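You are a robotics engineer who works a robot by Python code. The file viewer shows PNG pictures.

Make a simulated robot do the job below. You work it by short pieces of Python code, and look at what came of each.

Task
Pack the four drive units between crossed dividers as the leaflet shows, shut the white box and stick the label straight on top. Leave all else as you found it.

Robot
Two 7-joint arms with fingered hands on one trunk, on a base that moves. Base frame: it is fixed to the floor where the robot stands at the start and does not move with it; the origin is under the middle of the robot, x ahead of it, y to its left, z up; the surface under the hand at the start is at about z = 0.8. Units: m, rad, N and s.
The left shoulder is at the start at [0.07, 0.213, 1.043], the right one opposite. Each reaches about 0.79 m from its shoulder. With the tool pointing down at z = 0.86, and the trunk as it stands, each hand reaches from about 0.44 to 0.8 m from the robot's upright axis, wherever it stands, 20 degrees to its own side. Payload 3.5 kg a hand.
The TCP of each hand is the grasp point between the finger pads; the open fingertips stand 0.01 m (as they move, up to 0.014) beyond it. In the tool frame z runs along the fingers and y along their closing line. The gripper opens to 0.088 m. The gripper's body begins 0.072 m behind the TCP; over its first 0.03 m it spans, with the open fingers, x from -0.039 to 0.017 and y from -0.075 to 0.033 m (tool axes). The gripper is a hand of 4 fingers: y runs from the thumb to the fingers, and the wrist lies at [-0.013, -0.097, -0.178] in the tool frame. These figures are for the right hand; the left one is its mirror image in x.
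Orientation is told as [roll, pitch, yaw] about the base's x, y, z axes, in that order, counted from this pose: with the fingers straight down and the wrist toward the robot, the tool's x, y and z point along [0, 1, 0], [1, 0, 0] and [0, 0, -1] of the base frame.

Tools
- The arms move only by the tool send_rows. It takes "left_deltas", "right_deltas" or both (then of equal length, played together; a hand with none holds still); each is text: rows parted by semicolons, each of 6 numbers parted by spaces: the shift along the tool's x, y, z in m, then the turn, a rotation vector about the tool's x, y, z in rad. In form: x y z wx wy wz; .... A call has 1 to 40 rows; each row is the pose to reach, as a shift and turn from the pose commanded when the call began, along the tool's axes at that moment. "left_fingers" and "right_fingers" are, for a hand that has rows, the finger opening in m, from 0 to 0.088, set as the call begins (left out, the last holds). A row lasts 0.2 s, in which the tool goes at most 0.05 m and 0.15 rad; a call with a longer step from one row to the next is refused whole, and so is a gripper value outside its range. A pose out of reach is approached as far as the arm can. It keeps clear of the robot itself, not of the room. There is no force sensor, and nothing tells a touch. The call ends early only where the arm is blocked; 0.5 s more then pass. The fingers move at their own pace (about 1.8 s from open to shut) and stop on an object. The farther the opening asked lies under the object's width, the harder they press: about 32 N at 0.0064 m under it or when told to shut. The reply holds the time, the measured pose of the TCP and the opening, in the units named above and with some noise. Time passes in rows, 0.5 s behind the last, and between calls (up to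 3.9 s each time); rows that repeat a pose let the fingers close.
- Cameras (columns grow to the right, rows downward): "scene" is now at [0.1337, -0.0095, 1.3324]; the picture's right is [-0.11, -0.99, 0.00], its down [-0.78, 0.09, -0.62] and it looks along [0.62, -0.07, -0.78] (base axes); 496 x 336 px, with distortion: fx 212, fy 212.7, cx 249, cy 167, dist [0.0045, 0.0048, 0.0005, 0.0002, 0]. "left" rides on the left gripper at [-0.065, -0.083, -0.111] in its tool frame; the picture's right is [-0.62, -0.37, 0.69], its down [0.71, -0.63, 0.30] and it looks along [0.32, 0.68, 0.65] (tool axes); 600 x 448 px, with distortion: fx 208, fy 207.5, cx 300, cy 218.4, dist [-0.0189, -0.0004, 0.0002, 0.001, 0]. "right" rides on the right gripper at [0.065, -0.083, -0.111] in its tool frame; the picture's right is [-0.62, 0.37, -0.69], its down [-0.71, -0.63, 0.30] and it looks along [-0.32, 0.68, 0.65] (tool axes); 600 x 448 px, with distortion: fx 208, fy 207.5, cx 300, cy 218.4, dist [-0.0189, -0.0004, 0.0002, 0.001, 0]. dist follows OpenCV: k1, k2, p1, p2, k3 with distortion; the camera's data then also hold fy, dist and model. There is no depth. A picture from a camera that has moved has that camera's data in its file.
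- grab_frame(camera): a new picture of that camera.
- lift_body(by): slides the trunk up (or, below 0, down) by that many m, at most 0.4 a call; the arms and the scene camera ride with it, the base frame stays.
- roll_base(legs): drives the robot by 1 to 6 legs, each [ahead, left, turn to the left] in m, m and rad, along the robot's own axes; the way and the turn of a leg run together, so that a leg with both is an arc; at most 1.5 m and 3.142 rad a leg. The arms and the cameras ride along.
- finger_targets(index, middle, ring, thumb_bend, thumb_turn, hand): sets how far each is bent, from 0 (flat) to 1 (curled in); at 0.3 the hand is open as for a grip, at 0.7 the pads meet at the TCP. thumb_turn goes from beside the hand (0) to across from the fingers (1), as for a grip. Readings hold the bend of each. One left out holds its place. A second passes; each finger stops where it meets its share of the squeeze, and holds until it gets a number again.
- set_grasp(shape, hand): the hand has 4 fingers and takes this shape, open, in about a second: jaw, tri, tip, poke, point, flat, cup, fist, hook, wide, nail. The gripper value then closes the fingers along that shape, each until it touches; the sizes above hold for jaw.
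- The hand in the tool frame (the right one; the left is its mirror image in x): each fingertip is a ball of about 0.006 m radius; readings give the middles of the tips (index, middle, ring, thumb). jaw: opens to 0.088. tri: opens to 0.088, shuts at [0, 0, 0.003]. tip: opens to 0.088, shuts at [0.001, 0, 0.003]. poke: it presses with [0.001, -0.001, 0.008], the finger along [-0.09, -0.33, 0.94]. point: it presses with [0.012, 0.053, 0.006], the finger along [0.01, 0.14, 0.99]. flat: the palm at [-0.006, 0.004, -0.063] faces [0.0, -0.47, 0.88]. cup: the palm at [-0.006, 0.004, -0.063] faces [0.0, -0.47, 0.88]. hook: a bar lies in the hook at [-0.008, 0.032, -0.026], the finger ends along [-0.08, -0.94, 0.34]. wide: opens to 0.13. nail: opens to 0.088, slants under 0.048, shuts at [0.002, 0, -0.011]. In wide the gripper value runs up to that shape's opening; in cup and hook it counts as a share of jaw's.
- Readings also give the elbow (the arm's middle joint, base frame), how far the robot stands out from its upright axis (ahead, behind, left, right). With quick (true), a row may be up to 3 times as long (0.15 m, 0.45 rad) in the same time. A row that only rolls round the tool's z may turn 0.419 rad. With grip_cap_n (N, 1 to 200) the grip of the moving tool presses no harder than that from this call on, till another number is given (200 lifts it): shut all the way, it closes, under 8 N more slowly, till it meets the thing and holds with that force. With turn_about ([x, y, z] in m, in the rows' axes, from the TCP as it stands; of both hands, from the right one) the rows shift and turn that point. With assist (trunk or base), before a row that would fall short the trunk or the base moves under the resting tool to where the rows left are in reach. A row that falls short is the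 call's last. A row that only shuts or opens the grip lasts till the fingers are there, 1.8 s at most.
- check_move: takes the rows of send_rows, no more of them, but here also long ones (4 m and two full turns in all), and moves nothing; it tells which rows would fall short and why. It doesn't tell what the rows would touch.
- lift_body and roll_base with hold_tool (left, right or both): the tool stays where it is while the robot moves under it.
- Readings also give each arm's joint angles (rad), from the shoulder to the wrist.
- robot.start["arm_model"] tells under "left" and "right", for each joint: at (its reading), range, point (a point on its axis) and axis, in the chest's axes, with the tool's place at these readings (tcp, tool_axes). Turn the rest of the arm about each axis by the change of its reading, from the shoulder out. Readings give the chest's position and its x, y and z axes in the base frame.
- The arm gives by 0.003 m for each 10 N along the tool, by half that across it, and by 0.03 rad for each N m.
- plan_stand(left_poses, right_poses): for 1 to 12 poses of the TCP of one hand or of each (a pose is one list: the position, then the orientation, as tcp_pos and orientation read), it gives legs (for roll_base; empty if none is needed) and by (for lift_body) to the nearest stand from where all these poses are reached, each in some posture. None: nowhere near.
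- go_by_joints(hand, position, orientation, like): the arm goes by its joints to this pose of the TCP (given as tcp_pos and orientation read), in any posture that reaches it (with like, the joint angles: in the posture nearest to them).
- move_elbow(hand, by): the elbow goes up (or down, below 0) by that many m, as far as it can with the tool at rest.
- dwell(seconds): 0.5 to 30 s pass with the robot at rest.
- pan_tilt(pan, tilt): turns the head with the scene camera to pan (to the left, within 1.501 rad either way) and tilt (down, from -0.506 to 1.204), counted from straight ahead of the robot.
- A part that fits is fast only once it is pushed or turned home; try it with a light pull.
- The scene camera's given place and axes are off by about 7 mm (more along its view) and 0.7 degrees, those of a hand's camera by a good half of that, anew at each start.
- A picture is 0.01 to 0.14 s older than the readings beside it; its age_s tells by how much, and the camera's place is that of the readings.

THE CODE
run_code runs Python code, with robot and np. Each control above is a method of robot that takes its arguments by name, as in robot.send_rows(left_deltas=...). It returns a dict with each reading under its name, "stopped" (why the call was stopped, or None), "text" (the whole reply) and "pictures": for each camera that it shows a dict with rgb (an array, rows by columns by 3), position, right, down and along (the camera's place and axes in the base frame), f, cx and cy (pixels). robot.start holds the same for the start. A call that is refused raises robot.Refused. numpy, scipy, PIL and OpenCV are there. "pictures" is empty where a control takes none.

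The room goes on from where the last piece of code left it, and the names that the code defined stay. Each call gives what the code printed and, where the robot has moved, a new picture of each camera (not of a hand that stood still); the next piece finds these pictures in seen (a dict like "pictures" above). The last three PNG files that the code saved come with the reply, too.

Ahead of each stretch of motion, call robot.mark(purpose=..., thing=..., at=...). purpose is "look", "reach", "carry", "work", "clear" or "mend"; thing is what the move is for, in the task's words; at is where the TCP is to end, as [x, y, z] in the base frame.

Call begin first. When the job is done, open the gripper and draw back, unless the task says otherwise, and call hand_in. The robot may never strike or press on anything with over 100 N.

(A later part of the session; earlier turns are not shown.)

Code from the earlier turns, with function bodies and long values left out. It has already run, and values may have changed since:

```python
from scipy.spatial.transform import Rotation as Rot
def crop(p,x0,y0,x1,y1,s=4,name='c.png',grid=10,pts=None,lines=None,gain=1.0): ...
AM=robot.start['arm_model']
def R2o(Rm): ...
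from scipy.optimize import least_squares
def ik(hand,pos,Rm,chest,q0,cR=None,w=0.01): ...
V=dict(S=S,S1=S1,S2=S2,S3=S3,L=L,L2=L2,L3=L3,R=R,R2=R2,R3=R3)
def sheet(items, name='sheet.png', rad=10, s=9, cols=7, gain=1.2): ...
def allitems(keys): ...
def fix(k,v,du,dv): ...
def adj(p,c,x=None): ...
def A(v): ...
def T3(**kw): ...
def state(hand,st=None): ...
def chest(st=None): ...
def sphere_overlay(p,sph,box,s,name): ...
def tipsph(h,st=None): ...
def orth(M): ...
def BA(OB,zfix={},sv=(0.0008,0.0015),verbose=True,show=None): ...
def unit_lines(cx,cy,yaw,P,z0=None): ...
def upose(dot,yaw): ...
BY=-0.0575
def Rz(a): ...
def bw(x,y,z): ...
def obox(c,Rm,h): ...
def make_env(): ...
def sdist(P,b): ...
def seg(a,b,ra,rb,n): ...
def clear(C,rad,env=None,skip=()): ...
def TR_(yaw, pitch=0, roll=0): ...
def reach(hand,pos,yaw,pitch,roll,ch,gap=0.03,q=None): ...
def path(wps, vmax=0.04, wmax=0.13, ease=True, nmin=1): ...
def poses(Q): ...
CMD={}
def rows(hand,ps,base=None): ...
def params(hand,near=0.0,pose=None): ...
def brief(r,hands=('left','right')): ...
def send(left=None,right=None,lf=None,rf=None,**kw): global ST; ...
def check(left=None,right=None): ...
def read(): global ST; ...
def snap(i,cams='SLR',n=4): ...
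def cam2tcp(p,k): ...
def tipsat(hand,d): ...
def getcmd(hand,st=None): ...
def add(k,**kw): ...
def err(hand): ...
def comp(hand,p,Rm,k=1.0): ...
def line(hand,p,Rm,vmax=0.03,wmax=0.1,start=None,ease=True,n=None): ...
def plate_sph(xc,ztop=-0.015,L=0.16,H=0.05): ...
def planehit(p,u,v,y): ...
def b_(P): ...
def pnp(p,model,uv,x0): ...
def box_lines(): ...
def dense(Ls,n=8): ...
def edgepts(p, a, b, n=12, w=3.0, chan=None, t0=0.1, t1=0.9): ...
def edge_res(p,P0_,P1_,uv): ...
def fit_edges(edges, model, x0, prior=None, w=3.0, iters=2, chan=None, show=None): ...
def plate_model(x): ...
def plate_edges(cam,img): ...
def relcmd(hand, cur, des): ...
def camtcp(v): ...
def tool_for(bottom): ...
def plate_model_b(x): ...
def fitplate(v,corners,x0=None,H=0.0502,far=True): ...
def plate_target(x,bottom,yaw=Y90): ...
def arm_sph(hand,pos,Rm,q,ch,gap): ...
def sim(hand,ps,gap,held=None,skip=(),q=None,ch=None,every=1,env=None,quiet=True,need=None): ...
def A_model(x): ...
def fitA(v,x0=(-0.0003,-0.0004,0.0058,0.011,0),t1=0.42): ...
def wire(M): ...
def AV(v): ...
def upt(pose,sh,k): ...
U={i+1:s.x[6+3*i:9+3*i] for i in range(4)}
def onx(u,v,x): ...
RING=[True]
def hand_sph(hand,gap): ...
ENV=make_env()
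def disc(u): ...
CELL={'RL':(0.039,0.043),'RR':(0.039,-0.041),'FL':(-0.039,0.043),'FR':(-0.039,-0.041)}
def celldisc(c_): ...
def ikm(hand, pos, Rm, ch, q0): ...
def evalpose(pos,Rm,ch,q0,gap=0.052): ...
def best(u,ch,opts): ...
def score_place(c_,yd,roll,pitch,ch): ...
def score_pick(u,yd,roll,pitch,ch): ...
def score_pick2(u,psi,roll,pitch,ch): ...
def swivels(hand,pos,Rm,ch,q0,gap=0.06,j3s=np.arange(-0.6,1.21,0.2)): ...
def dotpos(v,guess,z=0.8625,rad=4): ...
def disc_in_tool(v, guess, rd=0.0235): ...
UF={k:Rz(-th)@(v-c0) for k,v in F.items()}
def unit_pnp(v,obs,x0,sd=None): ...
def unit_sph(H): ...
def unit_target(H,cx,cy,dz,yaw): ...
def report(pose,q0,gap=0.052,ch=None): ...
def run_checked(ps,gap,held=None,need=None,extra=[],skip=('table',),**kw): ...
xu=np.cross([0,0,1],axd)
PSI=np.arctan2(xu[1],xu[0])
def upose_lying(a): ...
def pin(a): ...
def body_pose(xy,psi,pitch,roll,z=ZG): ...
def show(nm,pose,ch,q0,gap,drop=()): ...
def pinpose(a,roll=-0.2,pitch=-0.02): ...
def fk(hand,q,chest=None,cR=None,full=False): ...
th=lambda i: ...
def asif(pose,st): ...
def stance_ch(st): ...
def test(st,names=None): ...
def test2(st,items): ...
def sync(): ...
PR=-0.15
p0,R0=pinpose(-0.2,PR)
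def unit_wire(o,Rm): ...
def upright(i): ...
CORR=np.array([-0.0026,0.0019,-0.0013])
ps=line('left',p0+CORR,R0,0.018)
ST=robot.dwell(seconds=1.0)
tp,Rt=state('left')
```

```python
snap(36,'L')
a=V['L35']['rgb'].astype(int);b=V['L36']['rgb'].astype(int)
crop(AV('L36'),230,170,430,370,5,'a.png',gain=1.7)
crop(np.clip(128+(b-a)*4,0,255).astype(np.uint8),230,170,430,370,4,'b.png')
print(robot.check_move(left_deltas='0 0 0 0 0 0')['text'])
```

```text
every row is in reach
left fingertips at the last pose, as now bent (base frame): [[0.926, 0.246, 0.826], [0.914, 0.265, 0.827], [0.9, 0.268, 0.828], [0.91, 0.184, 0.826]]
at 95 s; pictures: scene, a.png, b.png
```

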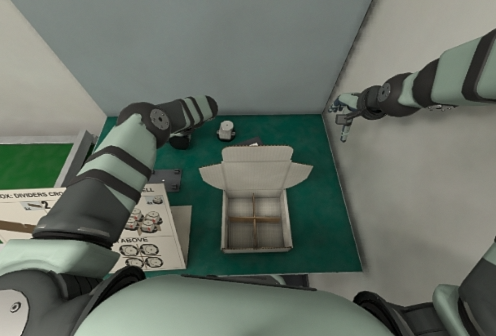

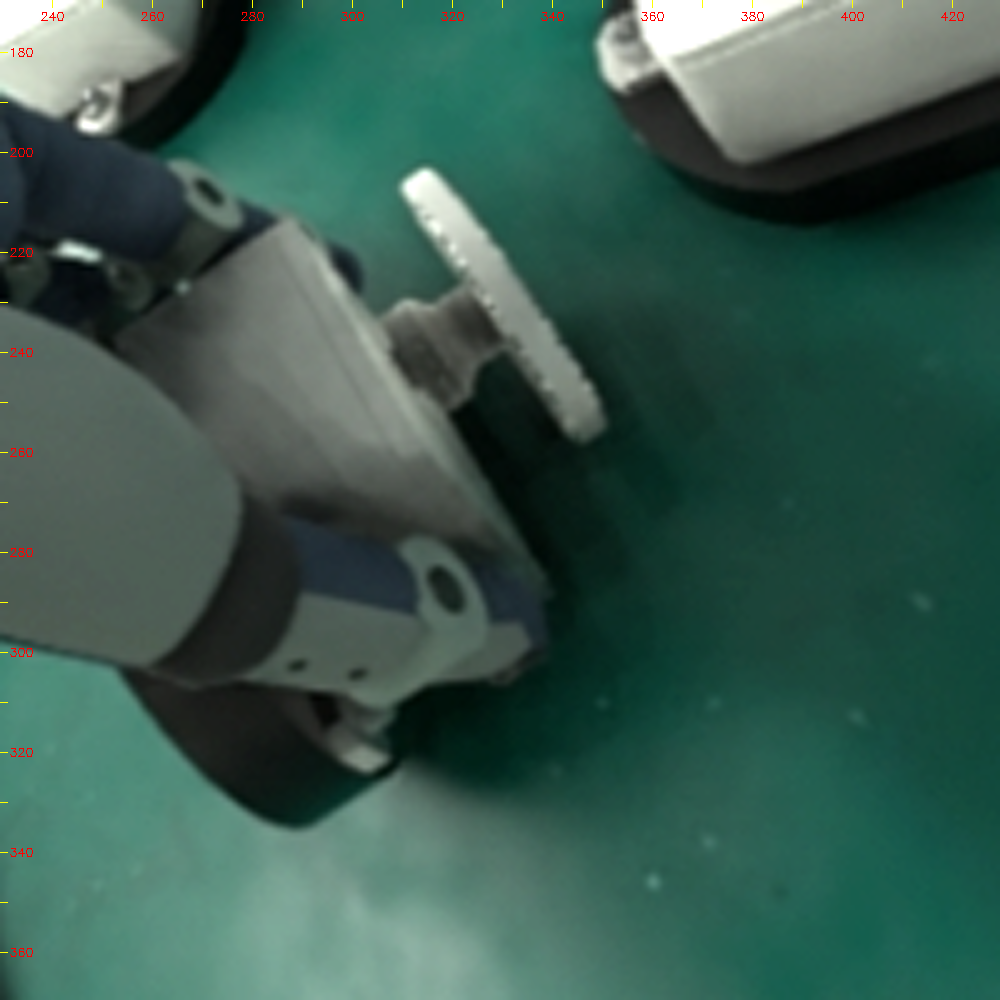

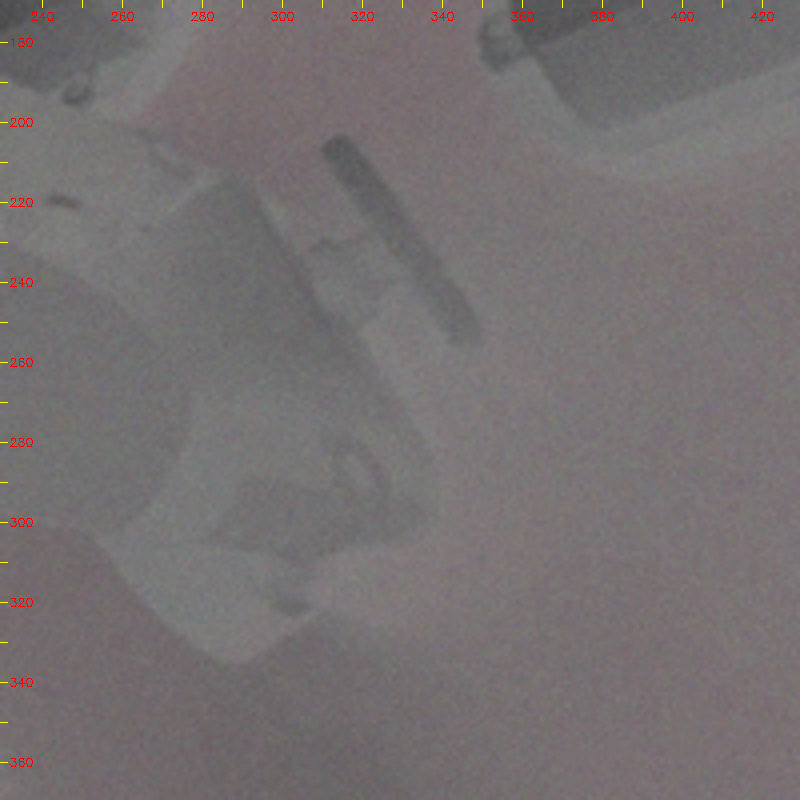

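```python
robot.mark(purpose='mend',thing='drive unit lying on its side',at=[0.913,0.214,0.835])
up=CMD['left'][0]+[-0.002,0,0.05]
ps=[CMD['left']]+line('left',up,R0,0.025)
r=send(left=ps,lf=0.08,grip_cap_n=200)
r=send(left=[CMD['left']],lf=0.051);print(ST['left_fingertips'],ST['left_bend'])
ST=robot.finger_targets(middle=0.27,ring=0.27,hand='left');brief(ST,('left',));print(ST['left_fingertips'],ST['left_bend'])
sync();snap(36,'L')
crop(AV('L36'),230,170,430,370,5,'a.png',gain=1.7,lines=unit_wire(*upose_lying(-0.2))[2:],pts=[pin(-0.2)-xu*0.022])
```

```text
t 96.4 stopped None chest [0.2696, 0.0203, 1.215]
left [0.9106, 0.2146, 0.8808] [-0.152, -0.018, 1.368] gap 0.0812 q [1.689, 0.133, 0.609, 0.979, 1.243, -0.065, 0.909] elbow [0.6683, 0.1879, 1.2268]
 err left [ 0.0005 -0.0001  0.0001] [-0.002 -0.002 -0.001]
t 97.7 stopped None chest [0.2695, 0.0204, 1.215]
left [0.9106, 0.2144, 0.8806] [-0.152, -0.018, 1.368] gap 0.0507 q [1.689, 0.131, 0.609, 0.979, 1.243, -0.066, 0.909] elbow [0.6687, 0.1883, 1.226]
 err left [ 0.0005 -0.0003 -0.0001] [-0.002 -0.002 -0.001]
[[-0.0047, 0.0307, 0.0044], [0.0092, 0.0319, 0.003], [0.023, 0.0327, -0.0009], [0.0008, -0.0327, 0.0025]] [0.47, 0.47, 0.47, 0.47, 1.0]
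t 98.6 stopped None chest [0.2695, 0.0204, 1.215]
left [0.9106, 0.2144, 0.8807] [-0.152, -0.018, 1.368] gap 0.0485 q [1.689, 0.133, 0.609, 0.979, 1.243, -0.066, 0.909] elbow [0.6687, 0.1883, 1.226]
[[-0.0047, 0.0307, 0.0044], [0.0094, 0.0536, 0.0022], [0.0229, 0.0529, 0.0002], [0.0, -0.0333, 0.0015]] [0.47, 0.27, 0.28, 0.46, 0.99]
at 99 s; pictures: scene, left, a.png
```

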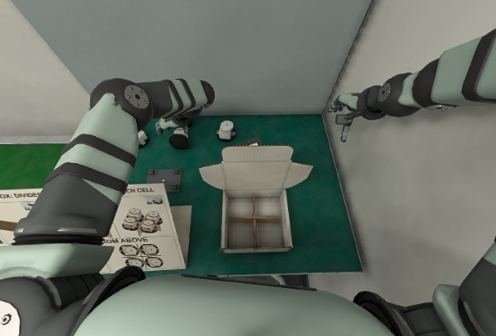

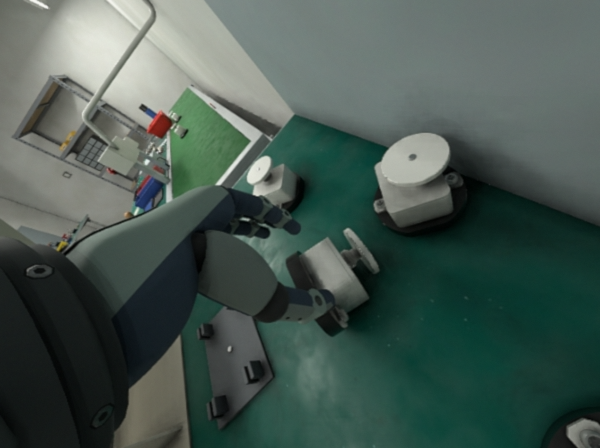

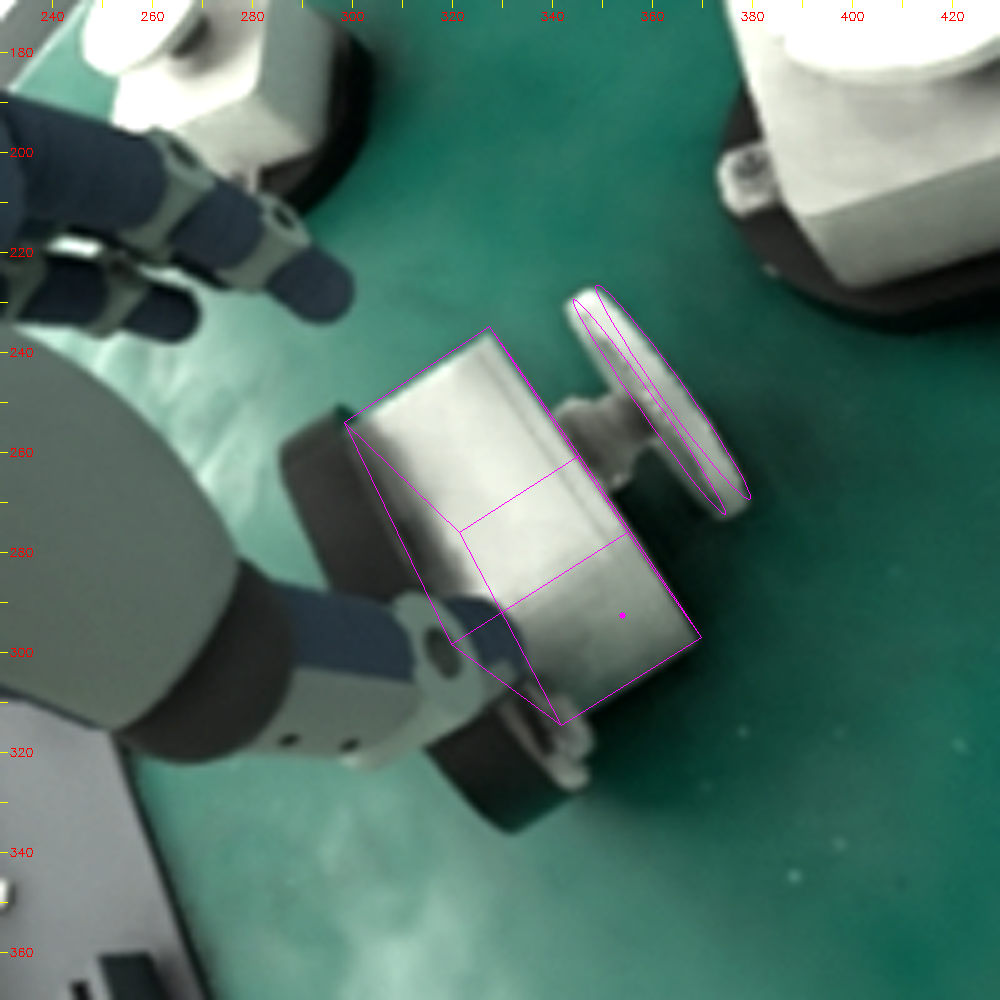

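```python
PIN=np.array([0,0.008,0.033]);TIPOFF=np.array([-0.0024,-0.0013,0.003])
p0,R0=pinpose(-0.2,PR);CORR=-0.001*xu+np.array([-0.0006,0.0025,0.0])
ps=line('left',p0+CORR,R0,0.014)
r=run_checked(ps,0.088,need={'*':0.02},grip_cap_n=4)
tp,Rt=state('left');ft=tp+np.array(ST['left_fingertips'])@Rt.T;o,Ru=upose_lying(-0.2);print((ft-o)@Ru)
ST=robot.finger_targets(index=0.58,thumb_bend=0.58,hand='left');brief(ST,('left',));print(ST['left_fingertips'],ST['left_bend'])
sync();snap(37,'L')
crop(AV('L37'),230,170,430,370,5,'a.png',gain=1.7,lines=unit_wire(*upose_lying(-0.2))[2:],pts=[pin(-0.2)-xu*0.022])
tp,Rt=state('left');ft=tp+np.array(ST['left_fingertips'])@Rt.T;print((ft-o)@Ru)
```

```text
worst {'u2': (0.053, 4, 4), 'leaflet': (0.065, 60, 4), 'wings': (0.068, 54, 4), 'lid': (0.08, 56, 4), 'back': (0.094, 45, 4), 'rack': (0.102, 15, 4)} ikerr 0.0000 q [ 1.54  0.06  0.55  0.76  1.18 -0.11  0.86]
every row is in reach
t 100.0 stopped None chest [0.2695, 0.0202, 1.215]
left [0.9126, 0.2165, 0.8379] [-0.152, -0.016, 1.366] gap 0.0487 q [1.557, 0.082, 0.564, 0.815, 1.178, -0.087, 0.887] elbow [0.6652, 0.1729, 1.1871]
 err left [-0.0018  0.001  -0.0002] [-0.004 -0.001 -0.003]
[[ 0.0339  0.0072  0.0326]
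 [ 0.0569  0.0048  0.0186]
 [ 0.0562  0.002   0.0053]
 [-0.0301  0.0072  0.0273]]
t 101.1 stopped None chest [0.2695, 0.0203, 1.215]
left [0.9134, 0.2154, 0.8376] [-0.15, -0.017, 1.367] gap 0.0399 q [1.559, 0.084, 0.564, 0.817, 1.178, -0.086, 0.887] elbow [0.6652, 0.1729, 1.1871]
[[-0.0059, 0.0282, 0.0045], [0.0094, 0.0536, 0.0022], [0.0229, 0.0529, 0.0002], [-0.0007, -0.0267, 0.0026]] [0.49, 0.27, 0.27, 0.5, 0.99]
[[ 0.0305  0.0074  0.0348]
 [ 0.0559  0.0047  0.0196]
 [ 0.0553  0.002   0.0062]
 [-0.0244  0.0064  0.0294]]
at 101 s; pictures: scene, left, a.png
```

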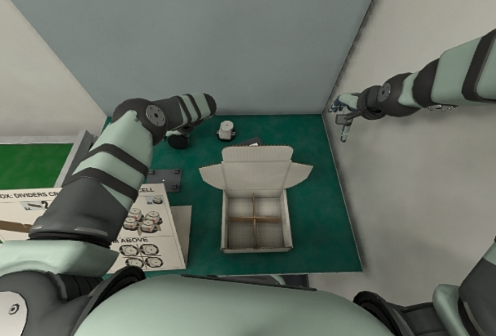

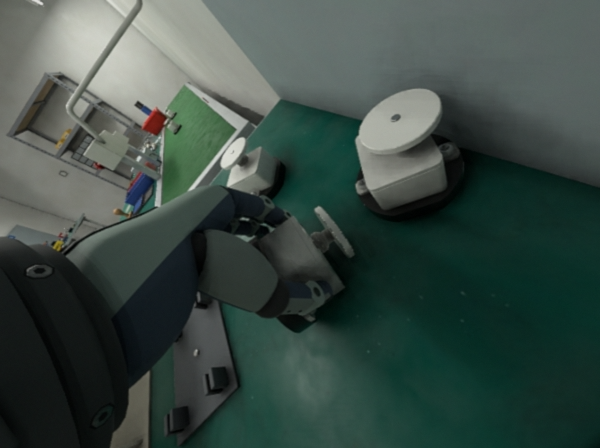

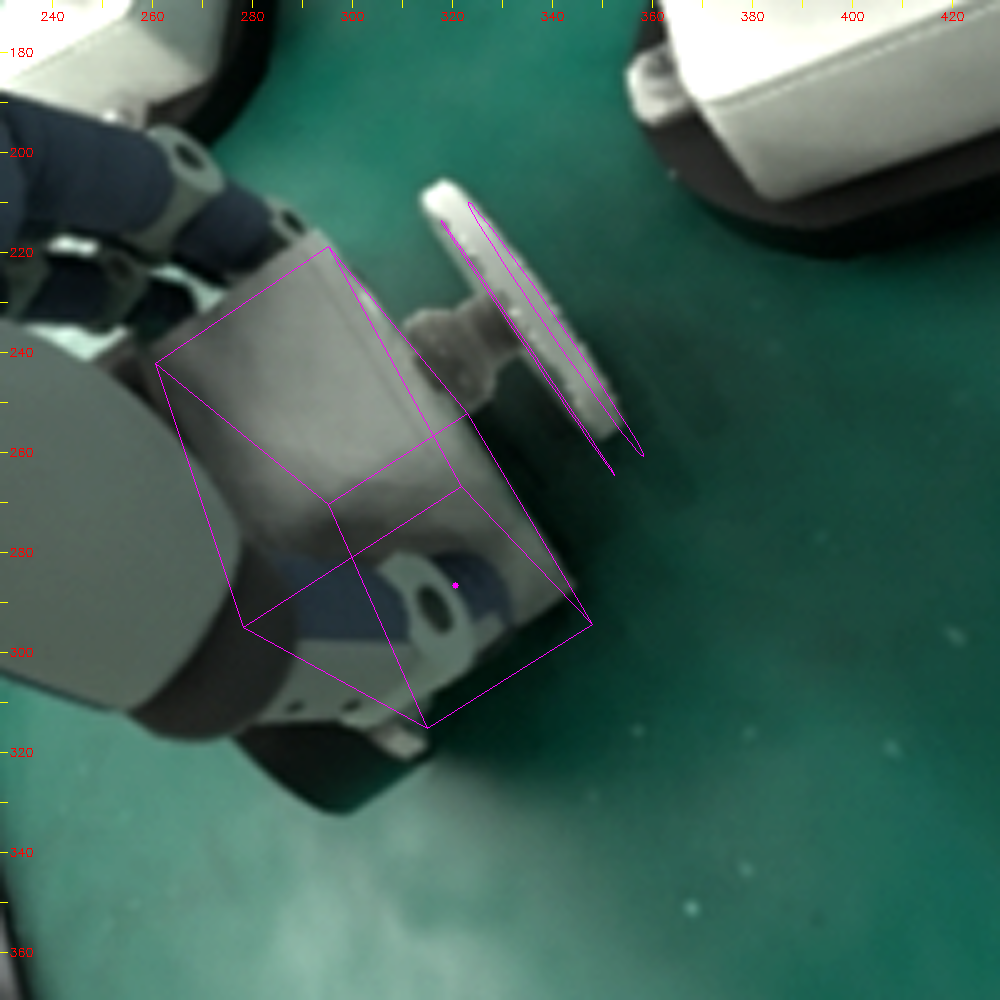

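```python
PIN=np.array([0,0.007,0.032]);PC0=CMD['left'][0].copy()
arcp=lambda a:(PC0+pin(a)-pin(-0.2),R0)
ps=[arcp(a) for a in(-0.14,-0.03,0.1,0.25,0.42,0.6,0.76,0.88)]
r=run_checked(ps,0.088,need={'*':0.015});print(ST['left_fingertips'],ST['left_bend'])
sync();snap(38,'SL')
o,Ru=upose_lying(0.88)
crop(AV('L38'),230,150,430,370,5,'a.png',gain=1.7,lines=unit_wire(o+0.003*xu,Ru))
```

```text
worst {'u2': (0.055, 4, 0), 'rack': (0.06, 14, 7), 'leaflet': (0.069, 60, 0), 'wings': (0.071, 54, 0), 'lid': (0.077, 67, 7), 'back': (0.096, 45, 0)} ikerr 0.0000 q [1.7  0.22 0.63 1.23 1.24 0.06 1.07]
every row is in reach
t 103.1 stopped None chest [0.2691, 0.0203, 1.215]
left [0.8648, 0.2242, 0.8542] [-0.146, -0.019, 1.367] gap 0.0392 q [1.703, 0.223, 0.637, 1.253, 1.244, 0.068, 1.08] elbow [0.6684, 0.2163, 1.2336]
 err left [-0.0007 -0.0013  0.0012] [-0.     0.004 -0.001]
[[-0.0059, 0.0282, 0.0045], [0.0094, 0.0536, 0.0022], [0.0229, 0.0529, 0.0002], [-0.0019, -0.0269, 0.003]] [0.5, 0.27, 0.27, 0.5, 0.99]
at 103 s; pictures: scene, left, a.png
```

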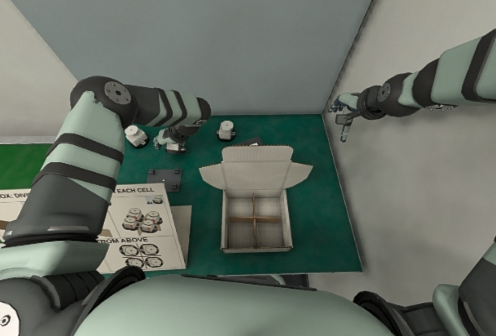

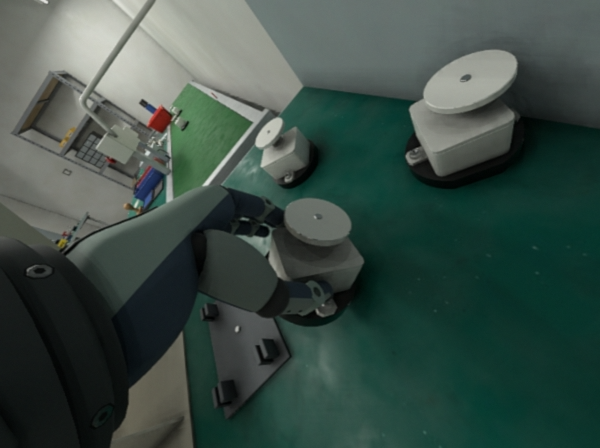

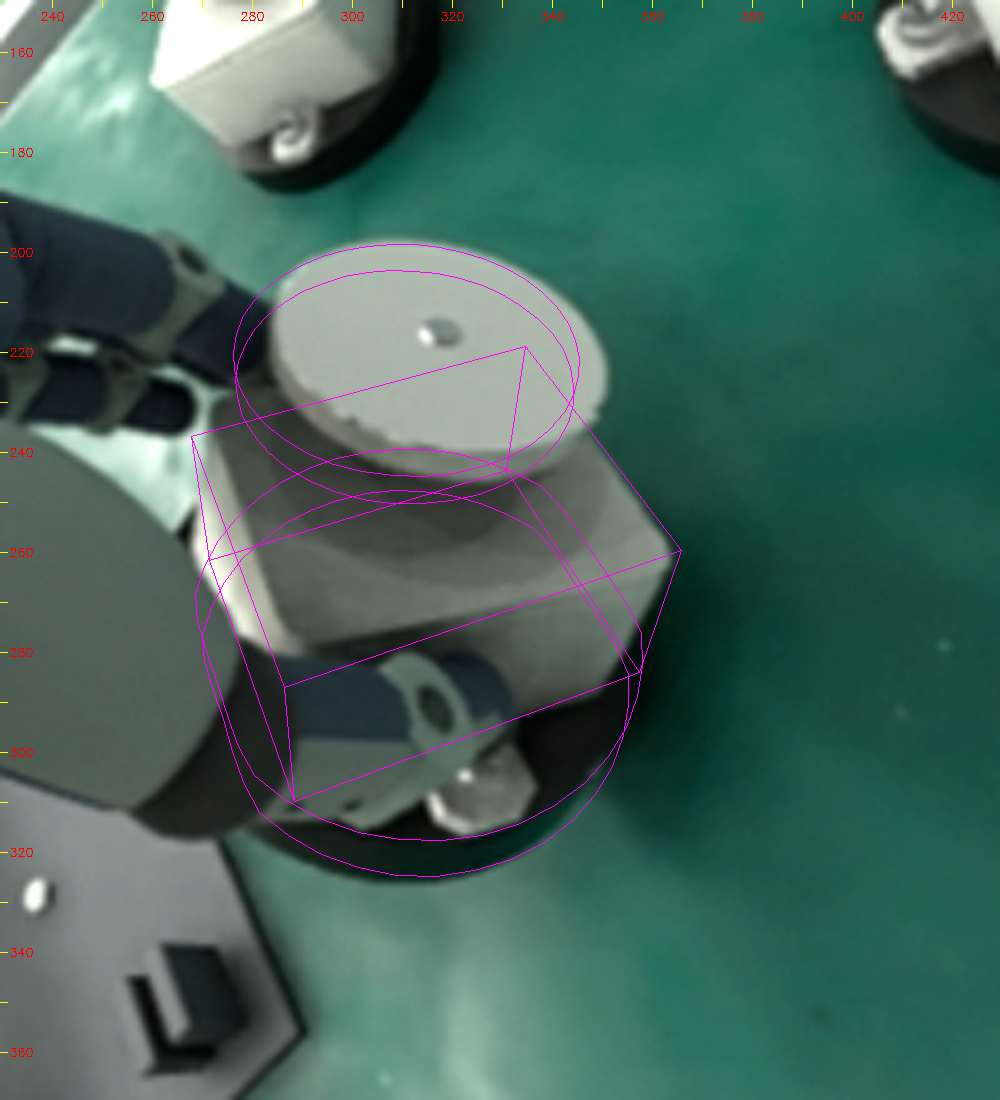

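```python
ps=[arcp(a) for a in(0.97,1.12,1.28,1.42,1.52,1.565)]
r=run_checked(ps,0.088,need={'*':0.012});print(ST['left_fingertips'],ST['left_bend'])
sync();snap(39,'SL')
o,Ru=upose_lying(np.pi/2);print(o)
crop(AV('L39'),230,150,430,370,5,'a.png',gain=1.7,lines=unit_wire(o+0.003*xu,Ru))
```

```text
worst {'rack': (0.026, 14, 5), 'wings': (0.043, 67, 5), 'lid': (0.059, 67, 5), 'leaflet': (0.08, 54, 5), 'u2': (0.104, 0, 0), 'disp': (0.116, 46, 5)} ikerr 0.0000 q [1.68 0.26 0.64 1.37 1.24 0.14 1.17]
every row is in reach
t 105.3 stopped None chest [0.2692, 0.0206, 1.215]
left [0.8372, 0.2307, 0.8344] [-0.146, -0.019, 1.367] gap 0.0392 q [1.689, 0.264, 0.637, 1.382, 1.241, 0.141, 1.18] elbow [0.6716, 0.2261, 1.2283]
 err left [ 0.0005 -0.0007 -0.0007] [-0.     0.004 -0.001]
[[-0.0059, 0.0282, 0.0045], [0.0094, 0.0536, 0.0022], [0.0229, 0.0529, 0.0002], [-0.0019, -0.0269, 0.003]] [0.5, 0.27, 0.27, 0.5, 0.99]
[0.8455 0.227  0.7995]
at 105 s; pictures: scene, left, a.png
```

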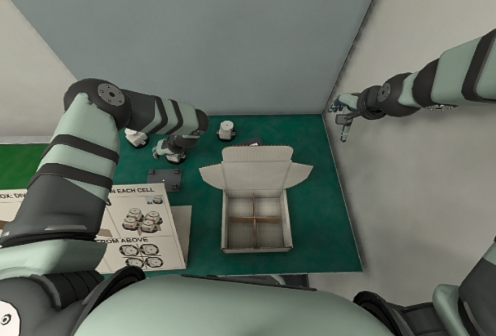

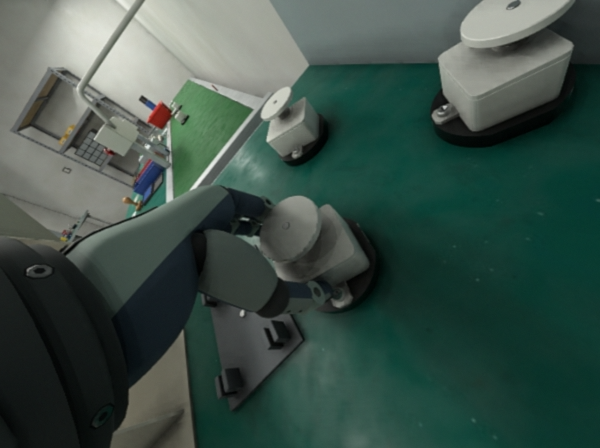

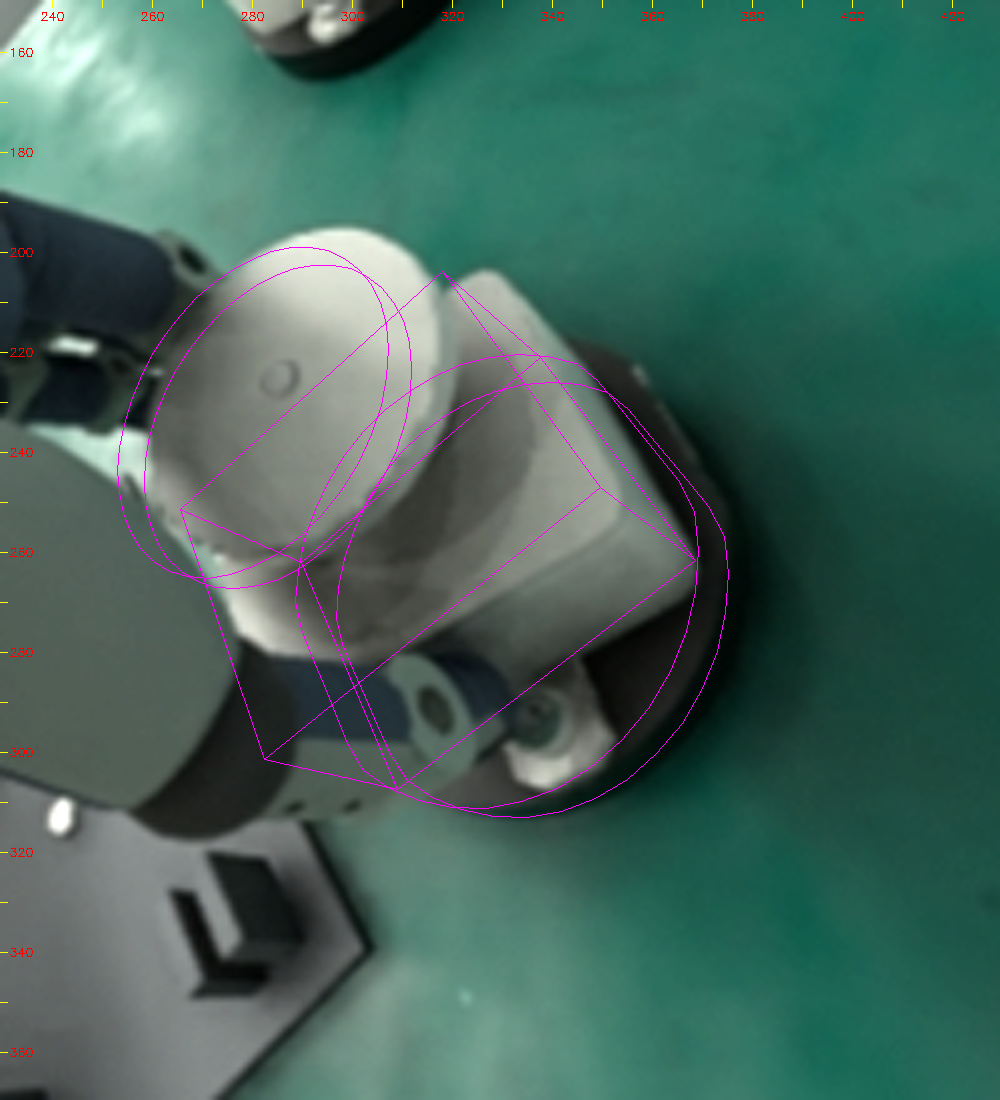

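```python
robot.mark(purpose='reach',thing='drive unit',at=[0.848,0.228,0.838])
P=params('left',PSI)
W=[P,P+[0.0,0,0.012,0,0,0],np.r_[0.846,0.228,0.885,1.22,0,0.08]]
ps=[CMD['left']]*2+poses(path(W,vmax=0.02,wmax=0.1))
r=run_checked(ps,0.08,need={'*':0.012},lf=0.08,grip_cap_n=200)
ST=robot.set_grasp(shape='tri',hand='left');brief(ST,('left',));print(ST['left_fingertips'],ST['left_bend']);RING[0]=False
sync();snap(40,'SL')
crop(AV('L40'),250,190,430,370,5,'a.png',gain=1.7,lines=unit_wire(np.array([0.8485,0.229,0.7995]),Rz(1.2)))
crop(AV('L40'),270,210,410,350,7,'b.png',gain=1.7)
print(UF)
```

```text
worst {'rack': (0.025, 14, 0), 'wings': (0.043, 67, 0), 'lid': (0.059, 67, 0), 'leaflet': (0.08, 54, 1), 'u2': (0.111, 0, 7), 'disp': (0.116, 46, 1)} ikerr 0.0000 q [ 1.79  0.21  0.61  1.27  1.29 -0.09  0.79]
every row is in reach
t 108.4 stopped None chest [0.2711, 0.0208, 1.2103]
left [0.848, 0.2274, 0.8842] [0.08, 0.007, 1.225] gap 0.079 q [1.855, 0.161, 0.482, 1.33, 1.187, -0.183, 0.867] elbow [0.662, 0.199, 1.2696]
 err left [ 0.002  -0.0006 -0.0008] [-0.007  0.002  0.005]
t 109.3 stopped None chest [0.2711, 0.0208, 1.2102]
left [0.848, 0.2274, 0.8843] [0.078, 0.007, 1.225] gap 0.0815 q [1.857, 0.162, 0.482, 1.33, 1.187, -0.182, 0.869] elbow [0.662, 0.199, 1.2696]
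[[-0.0073, 0.0475, 0.0022], [0.007, 0.0494, 0.0026], [0.0212, -0.0068, -0.0424], [-0.0002, -0.0502, 0.0011]] [0.32, 0.31, 0.92, 0.34, 0.98]
{'dot': array([0.0084, 0.    , 0.0625]), 'scr': array([0.0305, 0.0001, 0.02  ]), 'Fpb': array([ 0.0152, -0.0335,  0.    ]), 'Fmb': array([-0.0138, -0.0335,  0.    ]), 'Fmt': array([-0.0155, -0.0338,  0.012 ]), 'Fpt': array([ 0.0169, -0.0335,  0.012 ]), 'Bmb': array([-0.0199, -0.0266,  0.012 ]), 'Bmt': array([-0.0177, -0.0303,  0.0425])}
at 111 s; pictures: scene, left, a.png, b.png
```

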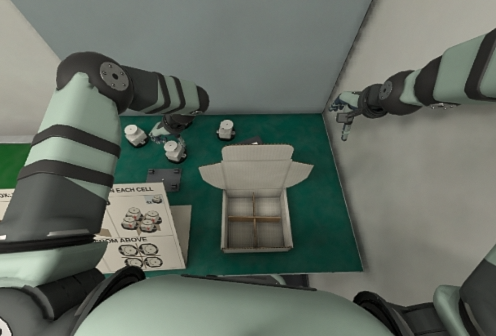

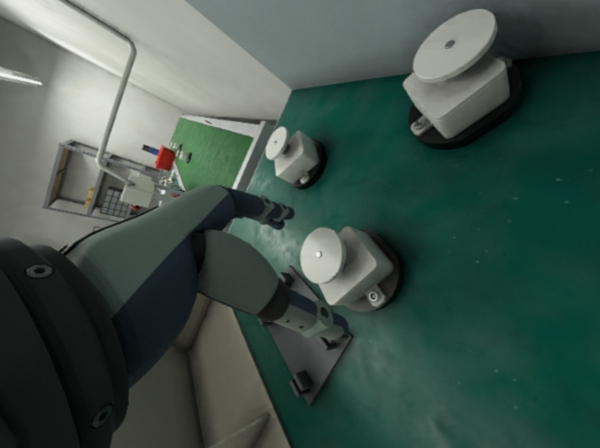

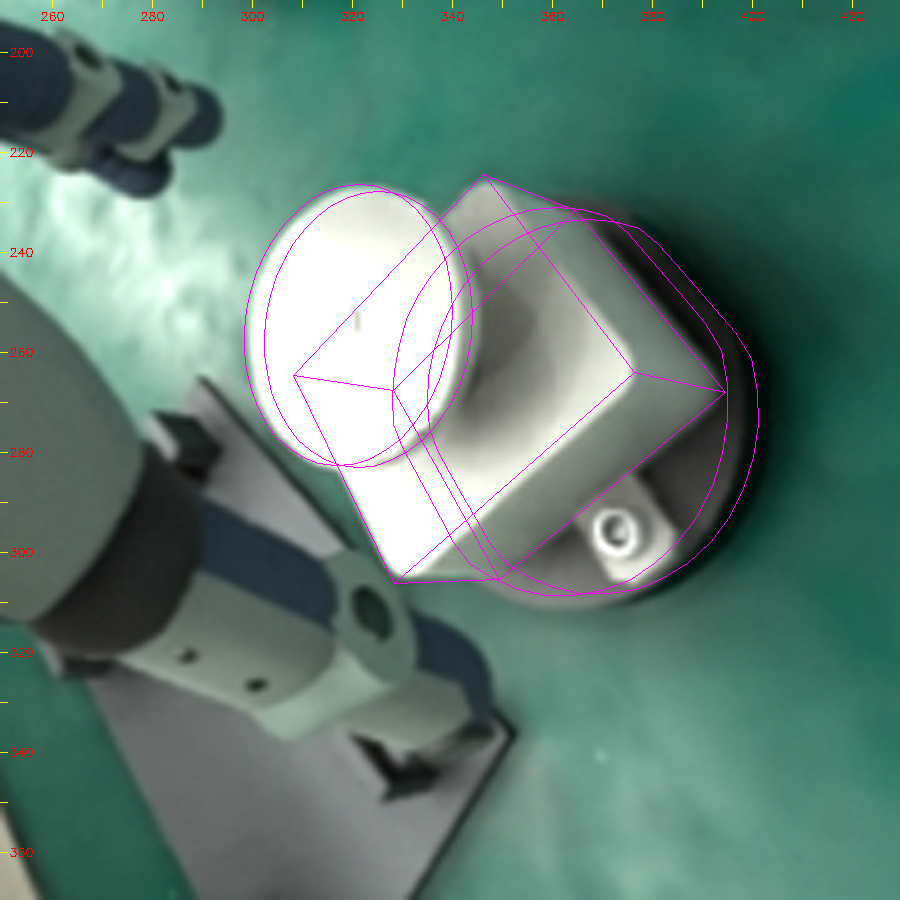

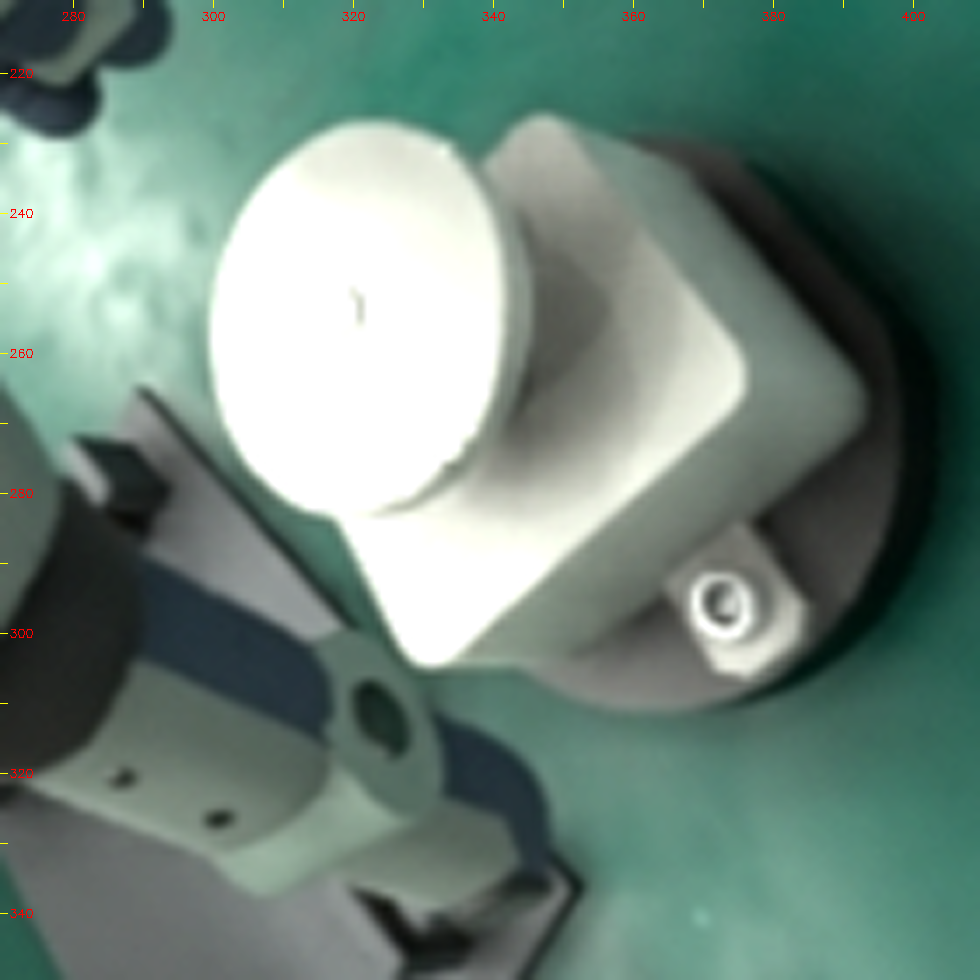

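```python
U[4]=np.array([0.8487,0.2288,1.2])
def unit_sph(H):
    t=np.linspace(0,2*np.pi,32,endpoint=False)
    P=np.vstack([np.c_[0.0335*np.cos(t),np.clip(0.0335*np.sin(t),-0.030,0.030),0*t+z] for z in(0.004,0.008)]+[np.array([[sx*0.018,sy*0.024,z] for sx in(1,-1) for sy in(1,-1) for z in(0.02,0.038)])])
    return P@H[1].T+H[0],np.full(len(P),0.004)
def H_of(pose,u):  # unit pose in the tool frame
    return pose[1].T@(np.r_[u[:2],0.7995]-pose[0]),pose[1].T@Rz(u[2])
BOXK=('bfront','bback','bleft','bright','lid','divA','divB')
def place_eval(H,cx,cy,thu,gap,dz=0):
    pos,Rm=unit_target(H,cx,cy,dz,thu);C,rad=hand_sph('left',gap);C=pos+C@Rm.T
    hc={k:float((sdist(C,ENV[k])-rad).min()) for k in BOXK}
    Cu,ru=unit_sph(H);Cu=pos+Cu@Rm.T
    uc={k:float((sdist(Cu,ENV[k])-ru).min()) for k in BOXK}
    return hc,uc
def best_place(H,cell,gap,thus):
    out=[];sx,sy=np.sign(CELL[cell])
    for thu in thus:
        for cx in np.arange(0.040,0.0481,0.001):
            for cy in np.arange(0.040,0.0501,0.001):
                hc,uc=place_eval(H,sx*cx,sy*cy,thu,gap);out.append((min(min(hc.values())+0.001,min(uc.values())),sx*cx,sy*cy,thu,hc,uc))
    b=max(out,key=lambda o:o[0]);f=lambda d:{k:round(v*1000,1) for k,v in d.items() if v<0.015}
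    print('%.4f at %.3f %.3f th %.2f'%b[:4],f(b[4]),f(b[5]));return b
for pi_,ro in((0,0.0),(0,0.15),(-0.1,0.15),(0.1,0.15),(0,0.25)):
    H=H_of(body_pose(U[4],U[4][2],pi_,ro),U[4]);print(pi_,ro,end=' ');best_place(H,'RL',0.05,BY+np.array([-0.7,-0.8,-0.9,-1.0]))
```

```text
0 0.0 0.0017 at 0.041 0.047 th -1.06 {'bback': 6.6, 'bleft': 4.1, 'lid': 0.7, 'divA': 2.6, 'divB': 12.7} {'bback': 7.2, 'bleft': 4.8, 'divA': 7.6, 'divB': 2.0}
0 0.15 0.0039 at 0.044 0.048 th -0.96 {'bback': 4.0, 'bleft': 7.3, 'lid': 4.4, 'divA': 3.1, 'divB': 10.7} {'bback': 4.3, 'bleft': 3.9, 'divA': 8.6, 'divB': 5.1}
-0.1 0.15 0.0043 at 0.044 0.046 th -0.96 {'bback': 6.0, 'bleft': 7.8, 'lid': 5.9, 'divA': 4.2, 'divB': 9.3} {'bback': 4.3, 'bleft': 5.9, 'divA': 6.6, 'divB': 5.1}
0.1 0.15 0.0029 at 0.042 0.049 th -0.96 {'bback': 4.3, 'bleft': 7.8, 'lid': 3.2, 'divA': 1.9, 'divB': 11.1} {'bback': 6.3, 'bleft': 2.9, 'divA': 9.6, 'divB': 3.1}
0 0.25 0.0038 at 0.044 0.048 th -0.86 {'bback': 3.1, 'bleft': 11.1, 'lid': 3.5, 'divA': 3.5, 'divB': 7.0} {'bback': 4.2, 'bleft': 3.8, 'divA': 8.5, 'divB': 5.0}
at 111 s; pictures: none, as the robot has not moved
```

```python
GP=body_pose(U[4],U[4][2],-0.07,0.15);H=H_of(GP,U[4])
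dn=line('left',GP[0],GP[1],0.016)
q=sim('left',dn,0.075,skip=('table',))
def carry_path(start,H,cxy,thu,mids,dz=0.075,back=(-0.012,0)):
    P0=params('left',mids[0][3],start);T=unit_target(H,cxy[0]+back[0],cxy[1]+back[1],dz,thu);P1=params('left',-0.9,T)
    W=[P0]+[np.r_[m[:4],(m[4:6] if len(m)>4 else P0[4:6])] for m in mids]+[P1]
    return poses(path(W,vmax=0.04,wmax=0.13))
mids=[[0.84,0.228,0.92,1.1],[0.77,0.19,1.08,0.4],[0.67,0.115,1.15,-0.35],[0.595,0.04,1.11,-0.85],[0.595,0.008,1.0,-0.96]]
cp=carry_path(GP,H,(0.044,0.046),-0.96,mids);print(len(cp))
fin=line('left',*unit_target(H,0.044,0.046,0,-0.96),0.02,start=cp[-1])
q=sim('left',cp,0.044,unit_sph(H),q=q,skip=('table',),quiet=False,every=2)
q=sim('left',fin,0.044,unit_sph(H),q=q,skip=('table',))
print(robot.check_move(left_deltas=rows('left',dn[-1:]+cp+fin))['text'][:700])
```

```text
worst {'rack': (0.042, 21, 4), 'wings': (0.068, 52, 4), 'lid': (0.077, 67, 0), 'leaflet': (0.089, 55, 4), 'disp': (0.096, 46, 4), 'u2': (0.096, 5, 4)} ikerr 0.0000 q [ 1.67  0.04  0.4   1.09  1.2  -0.23  0.8 ]
24
0 [0.848 0.228 0.855] [ 1.72  0.05  0.41  1.16  1.21 -0.22  0.81] 0.000 0.000 {'rack': (0.018, 79), 'wings': (0.072, 67), 'lid': (0.076, 67)}
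2 [0.839 0.228 0.926] [ 1.96  0.12  0.46  1.45  1.24 -0.17  0.78] 0.000 0.000 {'lid': (0.06, 67), 'rack': (0.069, 80), 'wings': (0.092, 67)}
4 [0.817 0.218 0.998] [ 2.24  0.2   0.52  1.78  1.23 -0.08  0.7 ] 0.000 0.000 {'lid': (0.08, 67), 'wings': (0.116, 38), 'rack': (0.141, 77)}
6 [0.791 0.203 1.05 ] [ 2.45  0.27  0.57  2.03  1.2  -0.01  0.57] 0.000 0.000 {'lid': (0.085, 46), 'wings': (0.117, 23), 'leaflet': (0.136, 37)}
8 [0.763 0.185 1.089] [2.63 0.36 0.64 2.22 1.16 0.02 0.41] 0.000 0.000 {'lid': (0.077, 45), 'wings': (0.089, 87), 'leaflet': (0.117, 115)}
10 [0.73  0.163 1.122] [ 2.79  0.45  0.72  2.37  1.11 -0.01  0.23] 0.000 0.000 {'wings': (0.069, 89), 'leaflet': (0.087, 84), 'lid': (0.1, 90)}
12 [0.694 0.135 1.145] [ 2.91  0.54  0.82  2.48  1.05 -0.07  0.08] 0.000 0.000 {'lid': (0.063, 91), 'leaflet': (0.069, 84), 'wings': (0.071, 90)}
14 [0.656 0.104 1.149] [ 2.94  0.59  0.91  2.51  0.95 -0.14 -0.07] 0.007 0.038 {'lid': (0.025, 96), 'leaflet': (0.061, 83), 'wings': (0.074, 97)}
16 [0.613 0.067 1.133] [ 2.9   0.55  1.    2.51  0.81 -0.18 -0.19] 0.021 0.105 {'lid': (0.017, 102), 'wings': (0.06, 72), 'leaflet': (0.067, 81)}
18 [0.595 0.026 1.081] [ 2.7   0.39  0.99  2.51  0.67  0.04 -0.27] 0.026 0.127 {'lid': (0.028, 10), 'wings': (0.03, 73), 'leaflet': (0.102, 113)}
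20 [0.595 0.008 1.003] [ 2.43  0.2   0.87  2.51  0.59  0.44 -0.32] 0.024 0.100 {'lid': (0.027, 106), 'wings': (0.027, 106), 'bleft': (0.093, 82)}
22 [0.603 0.004 0.932] [ 2.14  0.1   0.72  2.51  0.54  0.88 -0.39] 0.006 0.016 {'lid': (0.019, 106), 'wings': (0.019, 106), 'bleft': (0.024, 82)}
23 [0.606 0.004 0.917] [ 2.08  0.12  0.69  2.51  0.52  0.95 -0.44] 0.000 0.000 {'bleft': (0.01, 82), 'lid': (0.016, 74), 'wings': (0.016, 74)}
worst {'bleft': (0.01, 82, 23), 'lid': (0.015, 99, 15), 'wings': (0.016, 74, 23), 'rack': (0.018, 79, 0), 'bback': (0.019, 74, 23), 'divB': (0.025, 88, 23)} ikerr 0.0256 q [ 2.08  0.12  0.69  2.51  0.52  0.95 -0.44]
worst {'divB': (-0.002, 90, 1), 'bback': (0.004, 106, 4), 'divA': (0.004, 2, 4), 'leaflet': (0.005, 51, 4), 'bleft': (0.006, 82, 4), 'lid': (0.006, 10, 4)} ikerr 0.0000 q [ 1.79  0.2   0.51  2.31  0.06  1.03 -1.01]
left hand would fall short: row 16, 17, 18, 19, 20, 21, 22, 23, 24, 25, 26, 27, 28, 29, 30 (row 16: joint 4 at its end (1 is at the shoulder); short by 0.023 m and 0.122 rad; another posture of the arm reaches the last pose; with assist the robot looks for a place from which the rows are in reach)
left fingertips at the last pose, as now bent (base frame): [[0.64, -0.04, 0.841], [0.652, -0.033, 0.843], [0.624, 0.019, 0.89], [0.589, 0.044, 0.837]]
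at 114 s; pictures: scene
```

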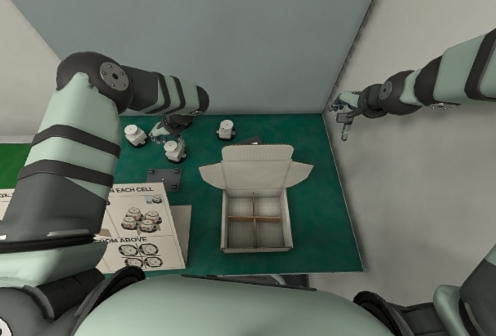

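```python
def ik(hand,pos,Rm,chest,q0,cR=None,w=0.01):
    rg=np.array(AM[hand]['range']);q0=np.clip(np.array(q0,float),rg[:,0]+1e-3,rg[:,1]-1e-3)
    def f(q):
        t,T=fk(hand,q,chest,cR);lim=np.maximum(0,0.4-np.minimum(q-rg[:,0],rg[:,1]-q));lim[3]=0
        return np.r_[(t-pos)*5,Rot.from_matrix(T@Rm.T).as_rotvec(),w*(q-q0),w*0.7*lim]
    s=least_squares(f,q0,bounds=(rg[:,0],rg[:,1]))
    e=f(s.x);return s.x,np.linalg.norm(e[:3])/5,np.linalg.norm(e[3:6])
q_g=sim('left',dn,0.075,skip=('table',))
mids=[[0.845,0.226,0.92,1.1],[0.80,0.17,1.08,0.5,0.05,0.15],[0.70,0.06,1.185,0.0,0.2,0.15],[0.60,-0.025,1.165,-0.5,0.25,0.15],[0.59,-0.04,1.05,-0.8,0.15,0.15],[0.595,-0.015,0.96,-0.93,0.0,0.15]]
cp=carry_path(GP,H,(0.044,0.046),-0.96,mids,dz=0.082,back=(-0.006,-0.003));print(len(cp))
fin=line('left',*unit_target(H,0.044,0.046,0,-0.96),0.02,start=cp[-1])
q=sim('left',cp,0.044,unit_sph(H),q=q_g,skip=('table',),quiet=False,every=2)
q=sim('left',fin,0.044,unit_sph(H),q=q,skip=('table',))
print(robot.check_move(left_deltas=rows('left',dn[-1:]+cp+fin))['text'][:700])
```

```text
worst {'rack': (0.042, 21, 4), 'wings': (0.068, 52, 4), 'lid': (0.075, 54, 4), 'leaflet': (0.09, 55, 4), 'disp': (0.096, 46, 4), 'u2': (0.096, 5, 4)} ikerr 0.0000 q [ 1.68  0.01  0.34  1.11  1.14 -0.28  0.84]
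24
0 [0.849 0.228 0.855] [ 1.74  0.01  0.34  1.18  1.14 -0.28  0.85] 0.000 0.000 {'rack': (0.019, 79), 'wings': (0.069, 67), 'lid': (0.074, 67)}
2 [0.844 0.226 0.926] [ 1.98  0.05  0.36  1.44  1.14 -0.25  0.82] 0.000 0.000 {'lid': (0.06, 67), 'rack': (0.07, 80), 'wings': (0.09, 67)}
4 [0.831 0.209 0.998] [ 2.26  0.1   0.4   1.71  1.08 -0.2   0.69] 0.000 0.000 {'lid': (0.084, 67), 'wings': (0.129, 38), 'u2': (0.139, 97)}
6 [0.811 0.184 1.056] [ 2.48  0.16  0.46  1.87  1.03 -0.21  0.49] 0.000 0.000 {'lid': (0.114, 46), 'wings': (0.122, 85), 'leaflet': (0.166, 37)}
8 [0.781 0.148 1.113] [ 2.67  0.2   0.56  1.96  1.   -0.32  0.29] 0.000 0.000 {'wings': (0.091, 85), 'lid': (0.115, 87), 'leaflet': (0.134, 82)}
10 [0.741 0.103 1.164] [ 2.79  0.21  0.71  1.96  1.03 -0.49  0.15] 0.000 0.000 {'lid': (0.059, 88), 'wings': (0.102, 83), 'leaflet': (0.124, 81)}
12 [0.69  0.051 1.185] [ 2.83  0.21  0.91  2.    1.05 -0.59  0.07] 0.000 0.000 {'lid': (0.04, 93), 'wings': (0.111, 74), 'leaflet': (0.132, 80)}
14 [0.631 0.002 1.178] [ 2.81  0.2   1.14  2.09  1.03 -0.59  0.08] 0.000 0.000 {'lid': (0.022, 70), 'wings': (0.095, 69), 'leaflet': (0.146, 79)}
16 [ 0.597 -0.029  1.156] [ 2.73  0.18  1.27  2.16  0.99 -0.5   0.02] 0.000 0.000 {'lid': (0.034, 103), 'wings': (0.082, 71), 'leaflet': (0.162, 79)}
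18 [ 0.591 -0.039  1.079] [ 2.57  0.12  1.24  2.33  0.9  -0.13  0.03] 0.000 0.000 {'lid': (0.02, 10), 'wings': (0.036, 104), 'leaflet': (0.161, 81)}
20 [ 0.591 -0.03   1.001] [2.38 0.05 1.09 2.47 0.86 0.35 0.01] 0.000 0.000 {'lid': (0.025, 10), 'wings': (0.025, 10), 'bback': (0.094, 72)}
22 [ 0.604 -0.005  0.936] [ 2.09  0.13  0.86  2.51  0.77  0.83 -0.26] 0.000 0.001 {'lid': (0.018, 106), 'wings': (0.018, 106), 'bleft': (0.032, 81)}
23 [0.612 0.001 0.924] [ 2.01  0.23  0.82  2.5   0.68  0.91 -0.46] 0.000 0.000 {'lid': (0.01, 74), 'wings': (0.01, 74), 'bback': (0.018, 74)}
worst {'lid': (0.01, 74, 23), 'wings': (0.01, 74, 23), 'bback': (0.018, 74, 23), 'bleft': (0.018, 82, 23), 'rack': (0.019, 79, 0), 'divB': (0.032, 90, 23)} ikerr 0.0017 q [ 2.01  0.23  0.82  2.5   0.68  0.91 -0.46]
worst {'leaflet': (-0.011, 51, 5), 'divB': (0.002, 122, 2), 'bback': (0.004, 106, 5), 'divA': (0.004, 2, 5), 'bleft': (0.006, 82, 5), 'lid': (0.006, 10, 5)} ikerr 0.0000 q [ 1.7   0.33  0.63  2.3   0.15  1.04 -1.11]
every row is in reach
left fingertips at the last pose, as now bent (base frame): [[0.64, -0.04, 0.841], [0.652, -0.033, 0.843], [0.624, 0.019, 0.89], [0.589, 0.044, 0.837]]
at 116 s; pictures: scene
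```

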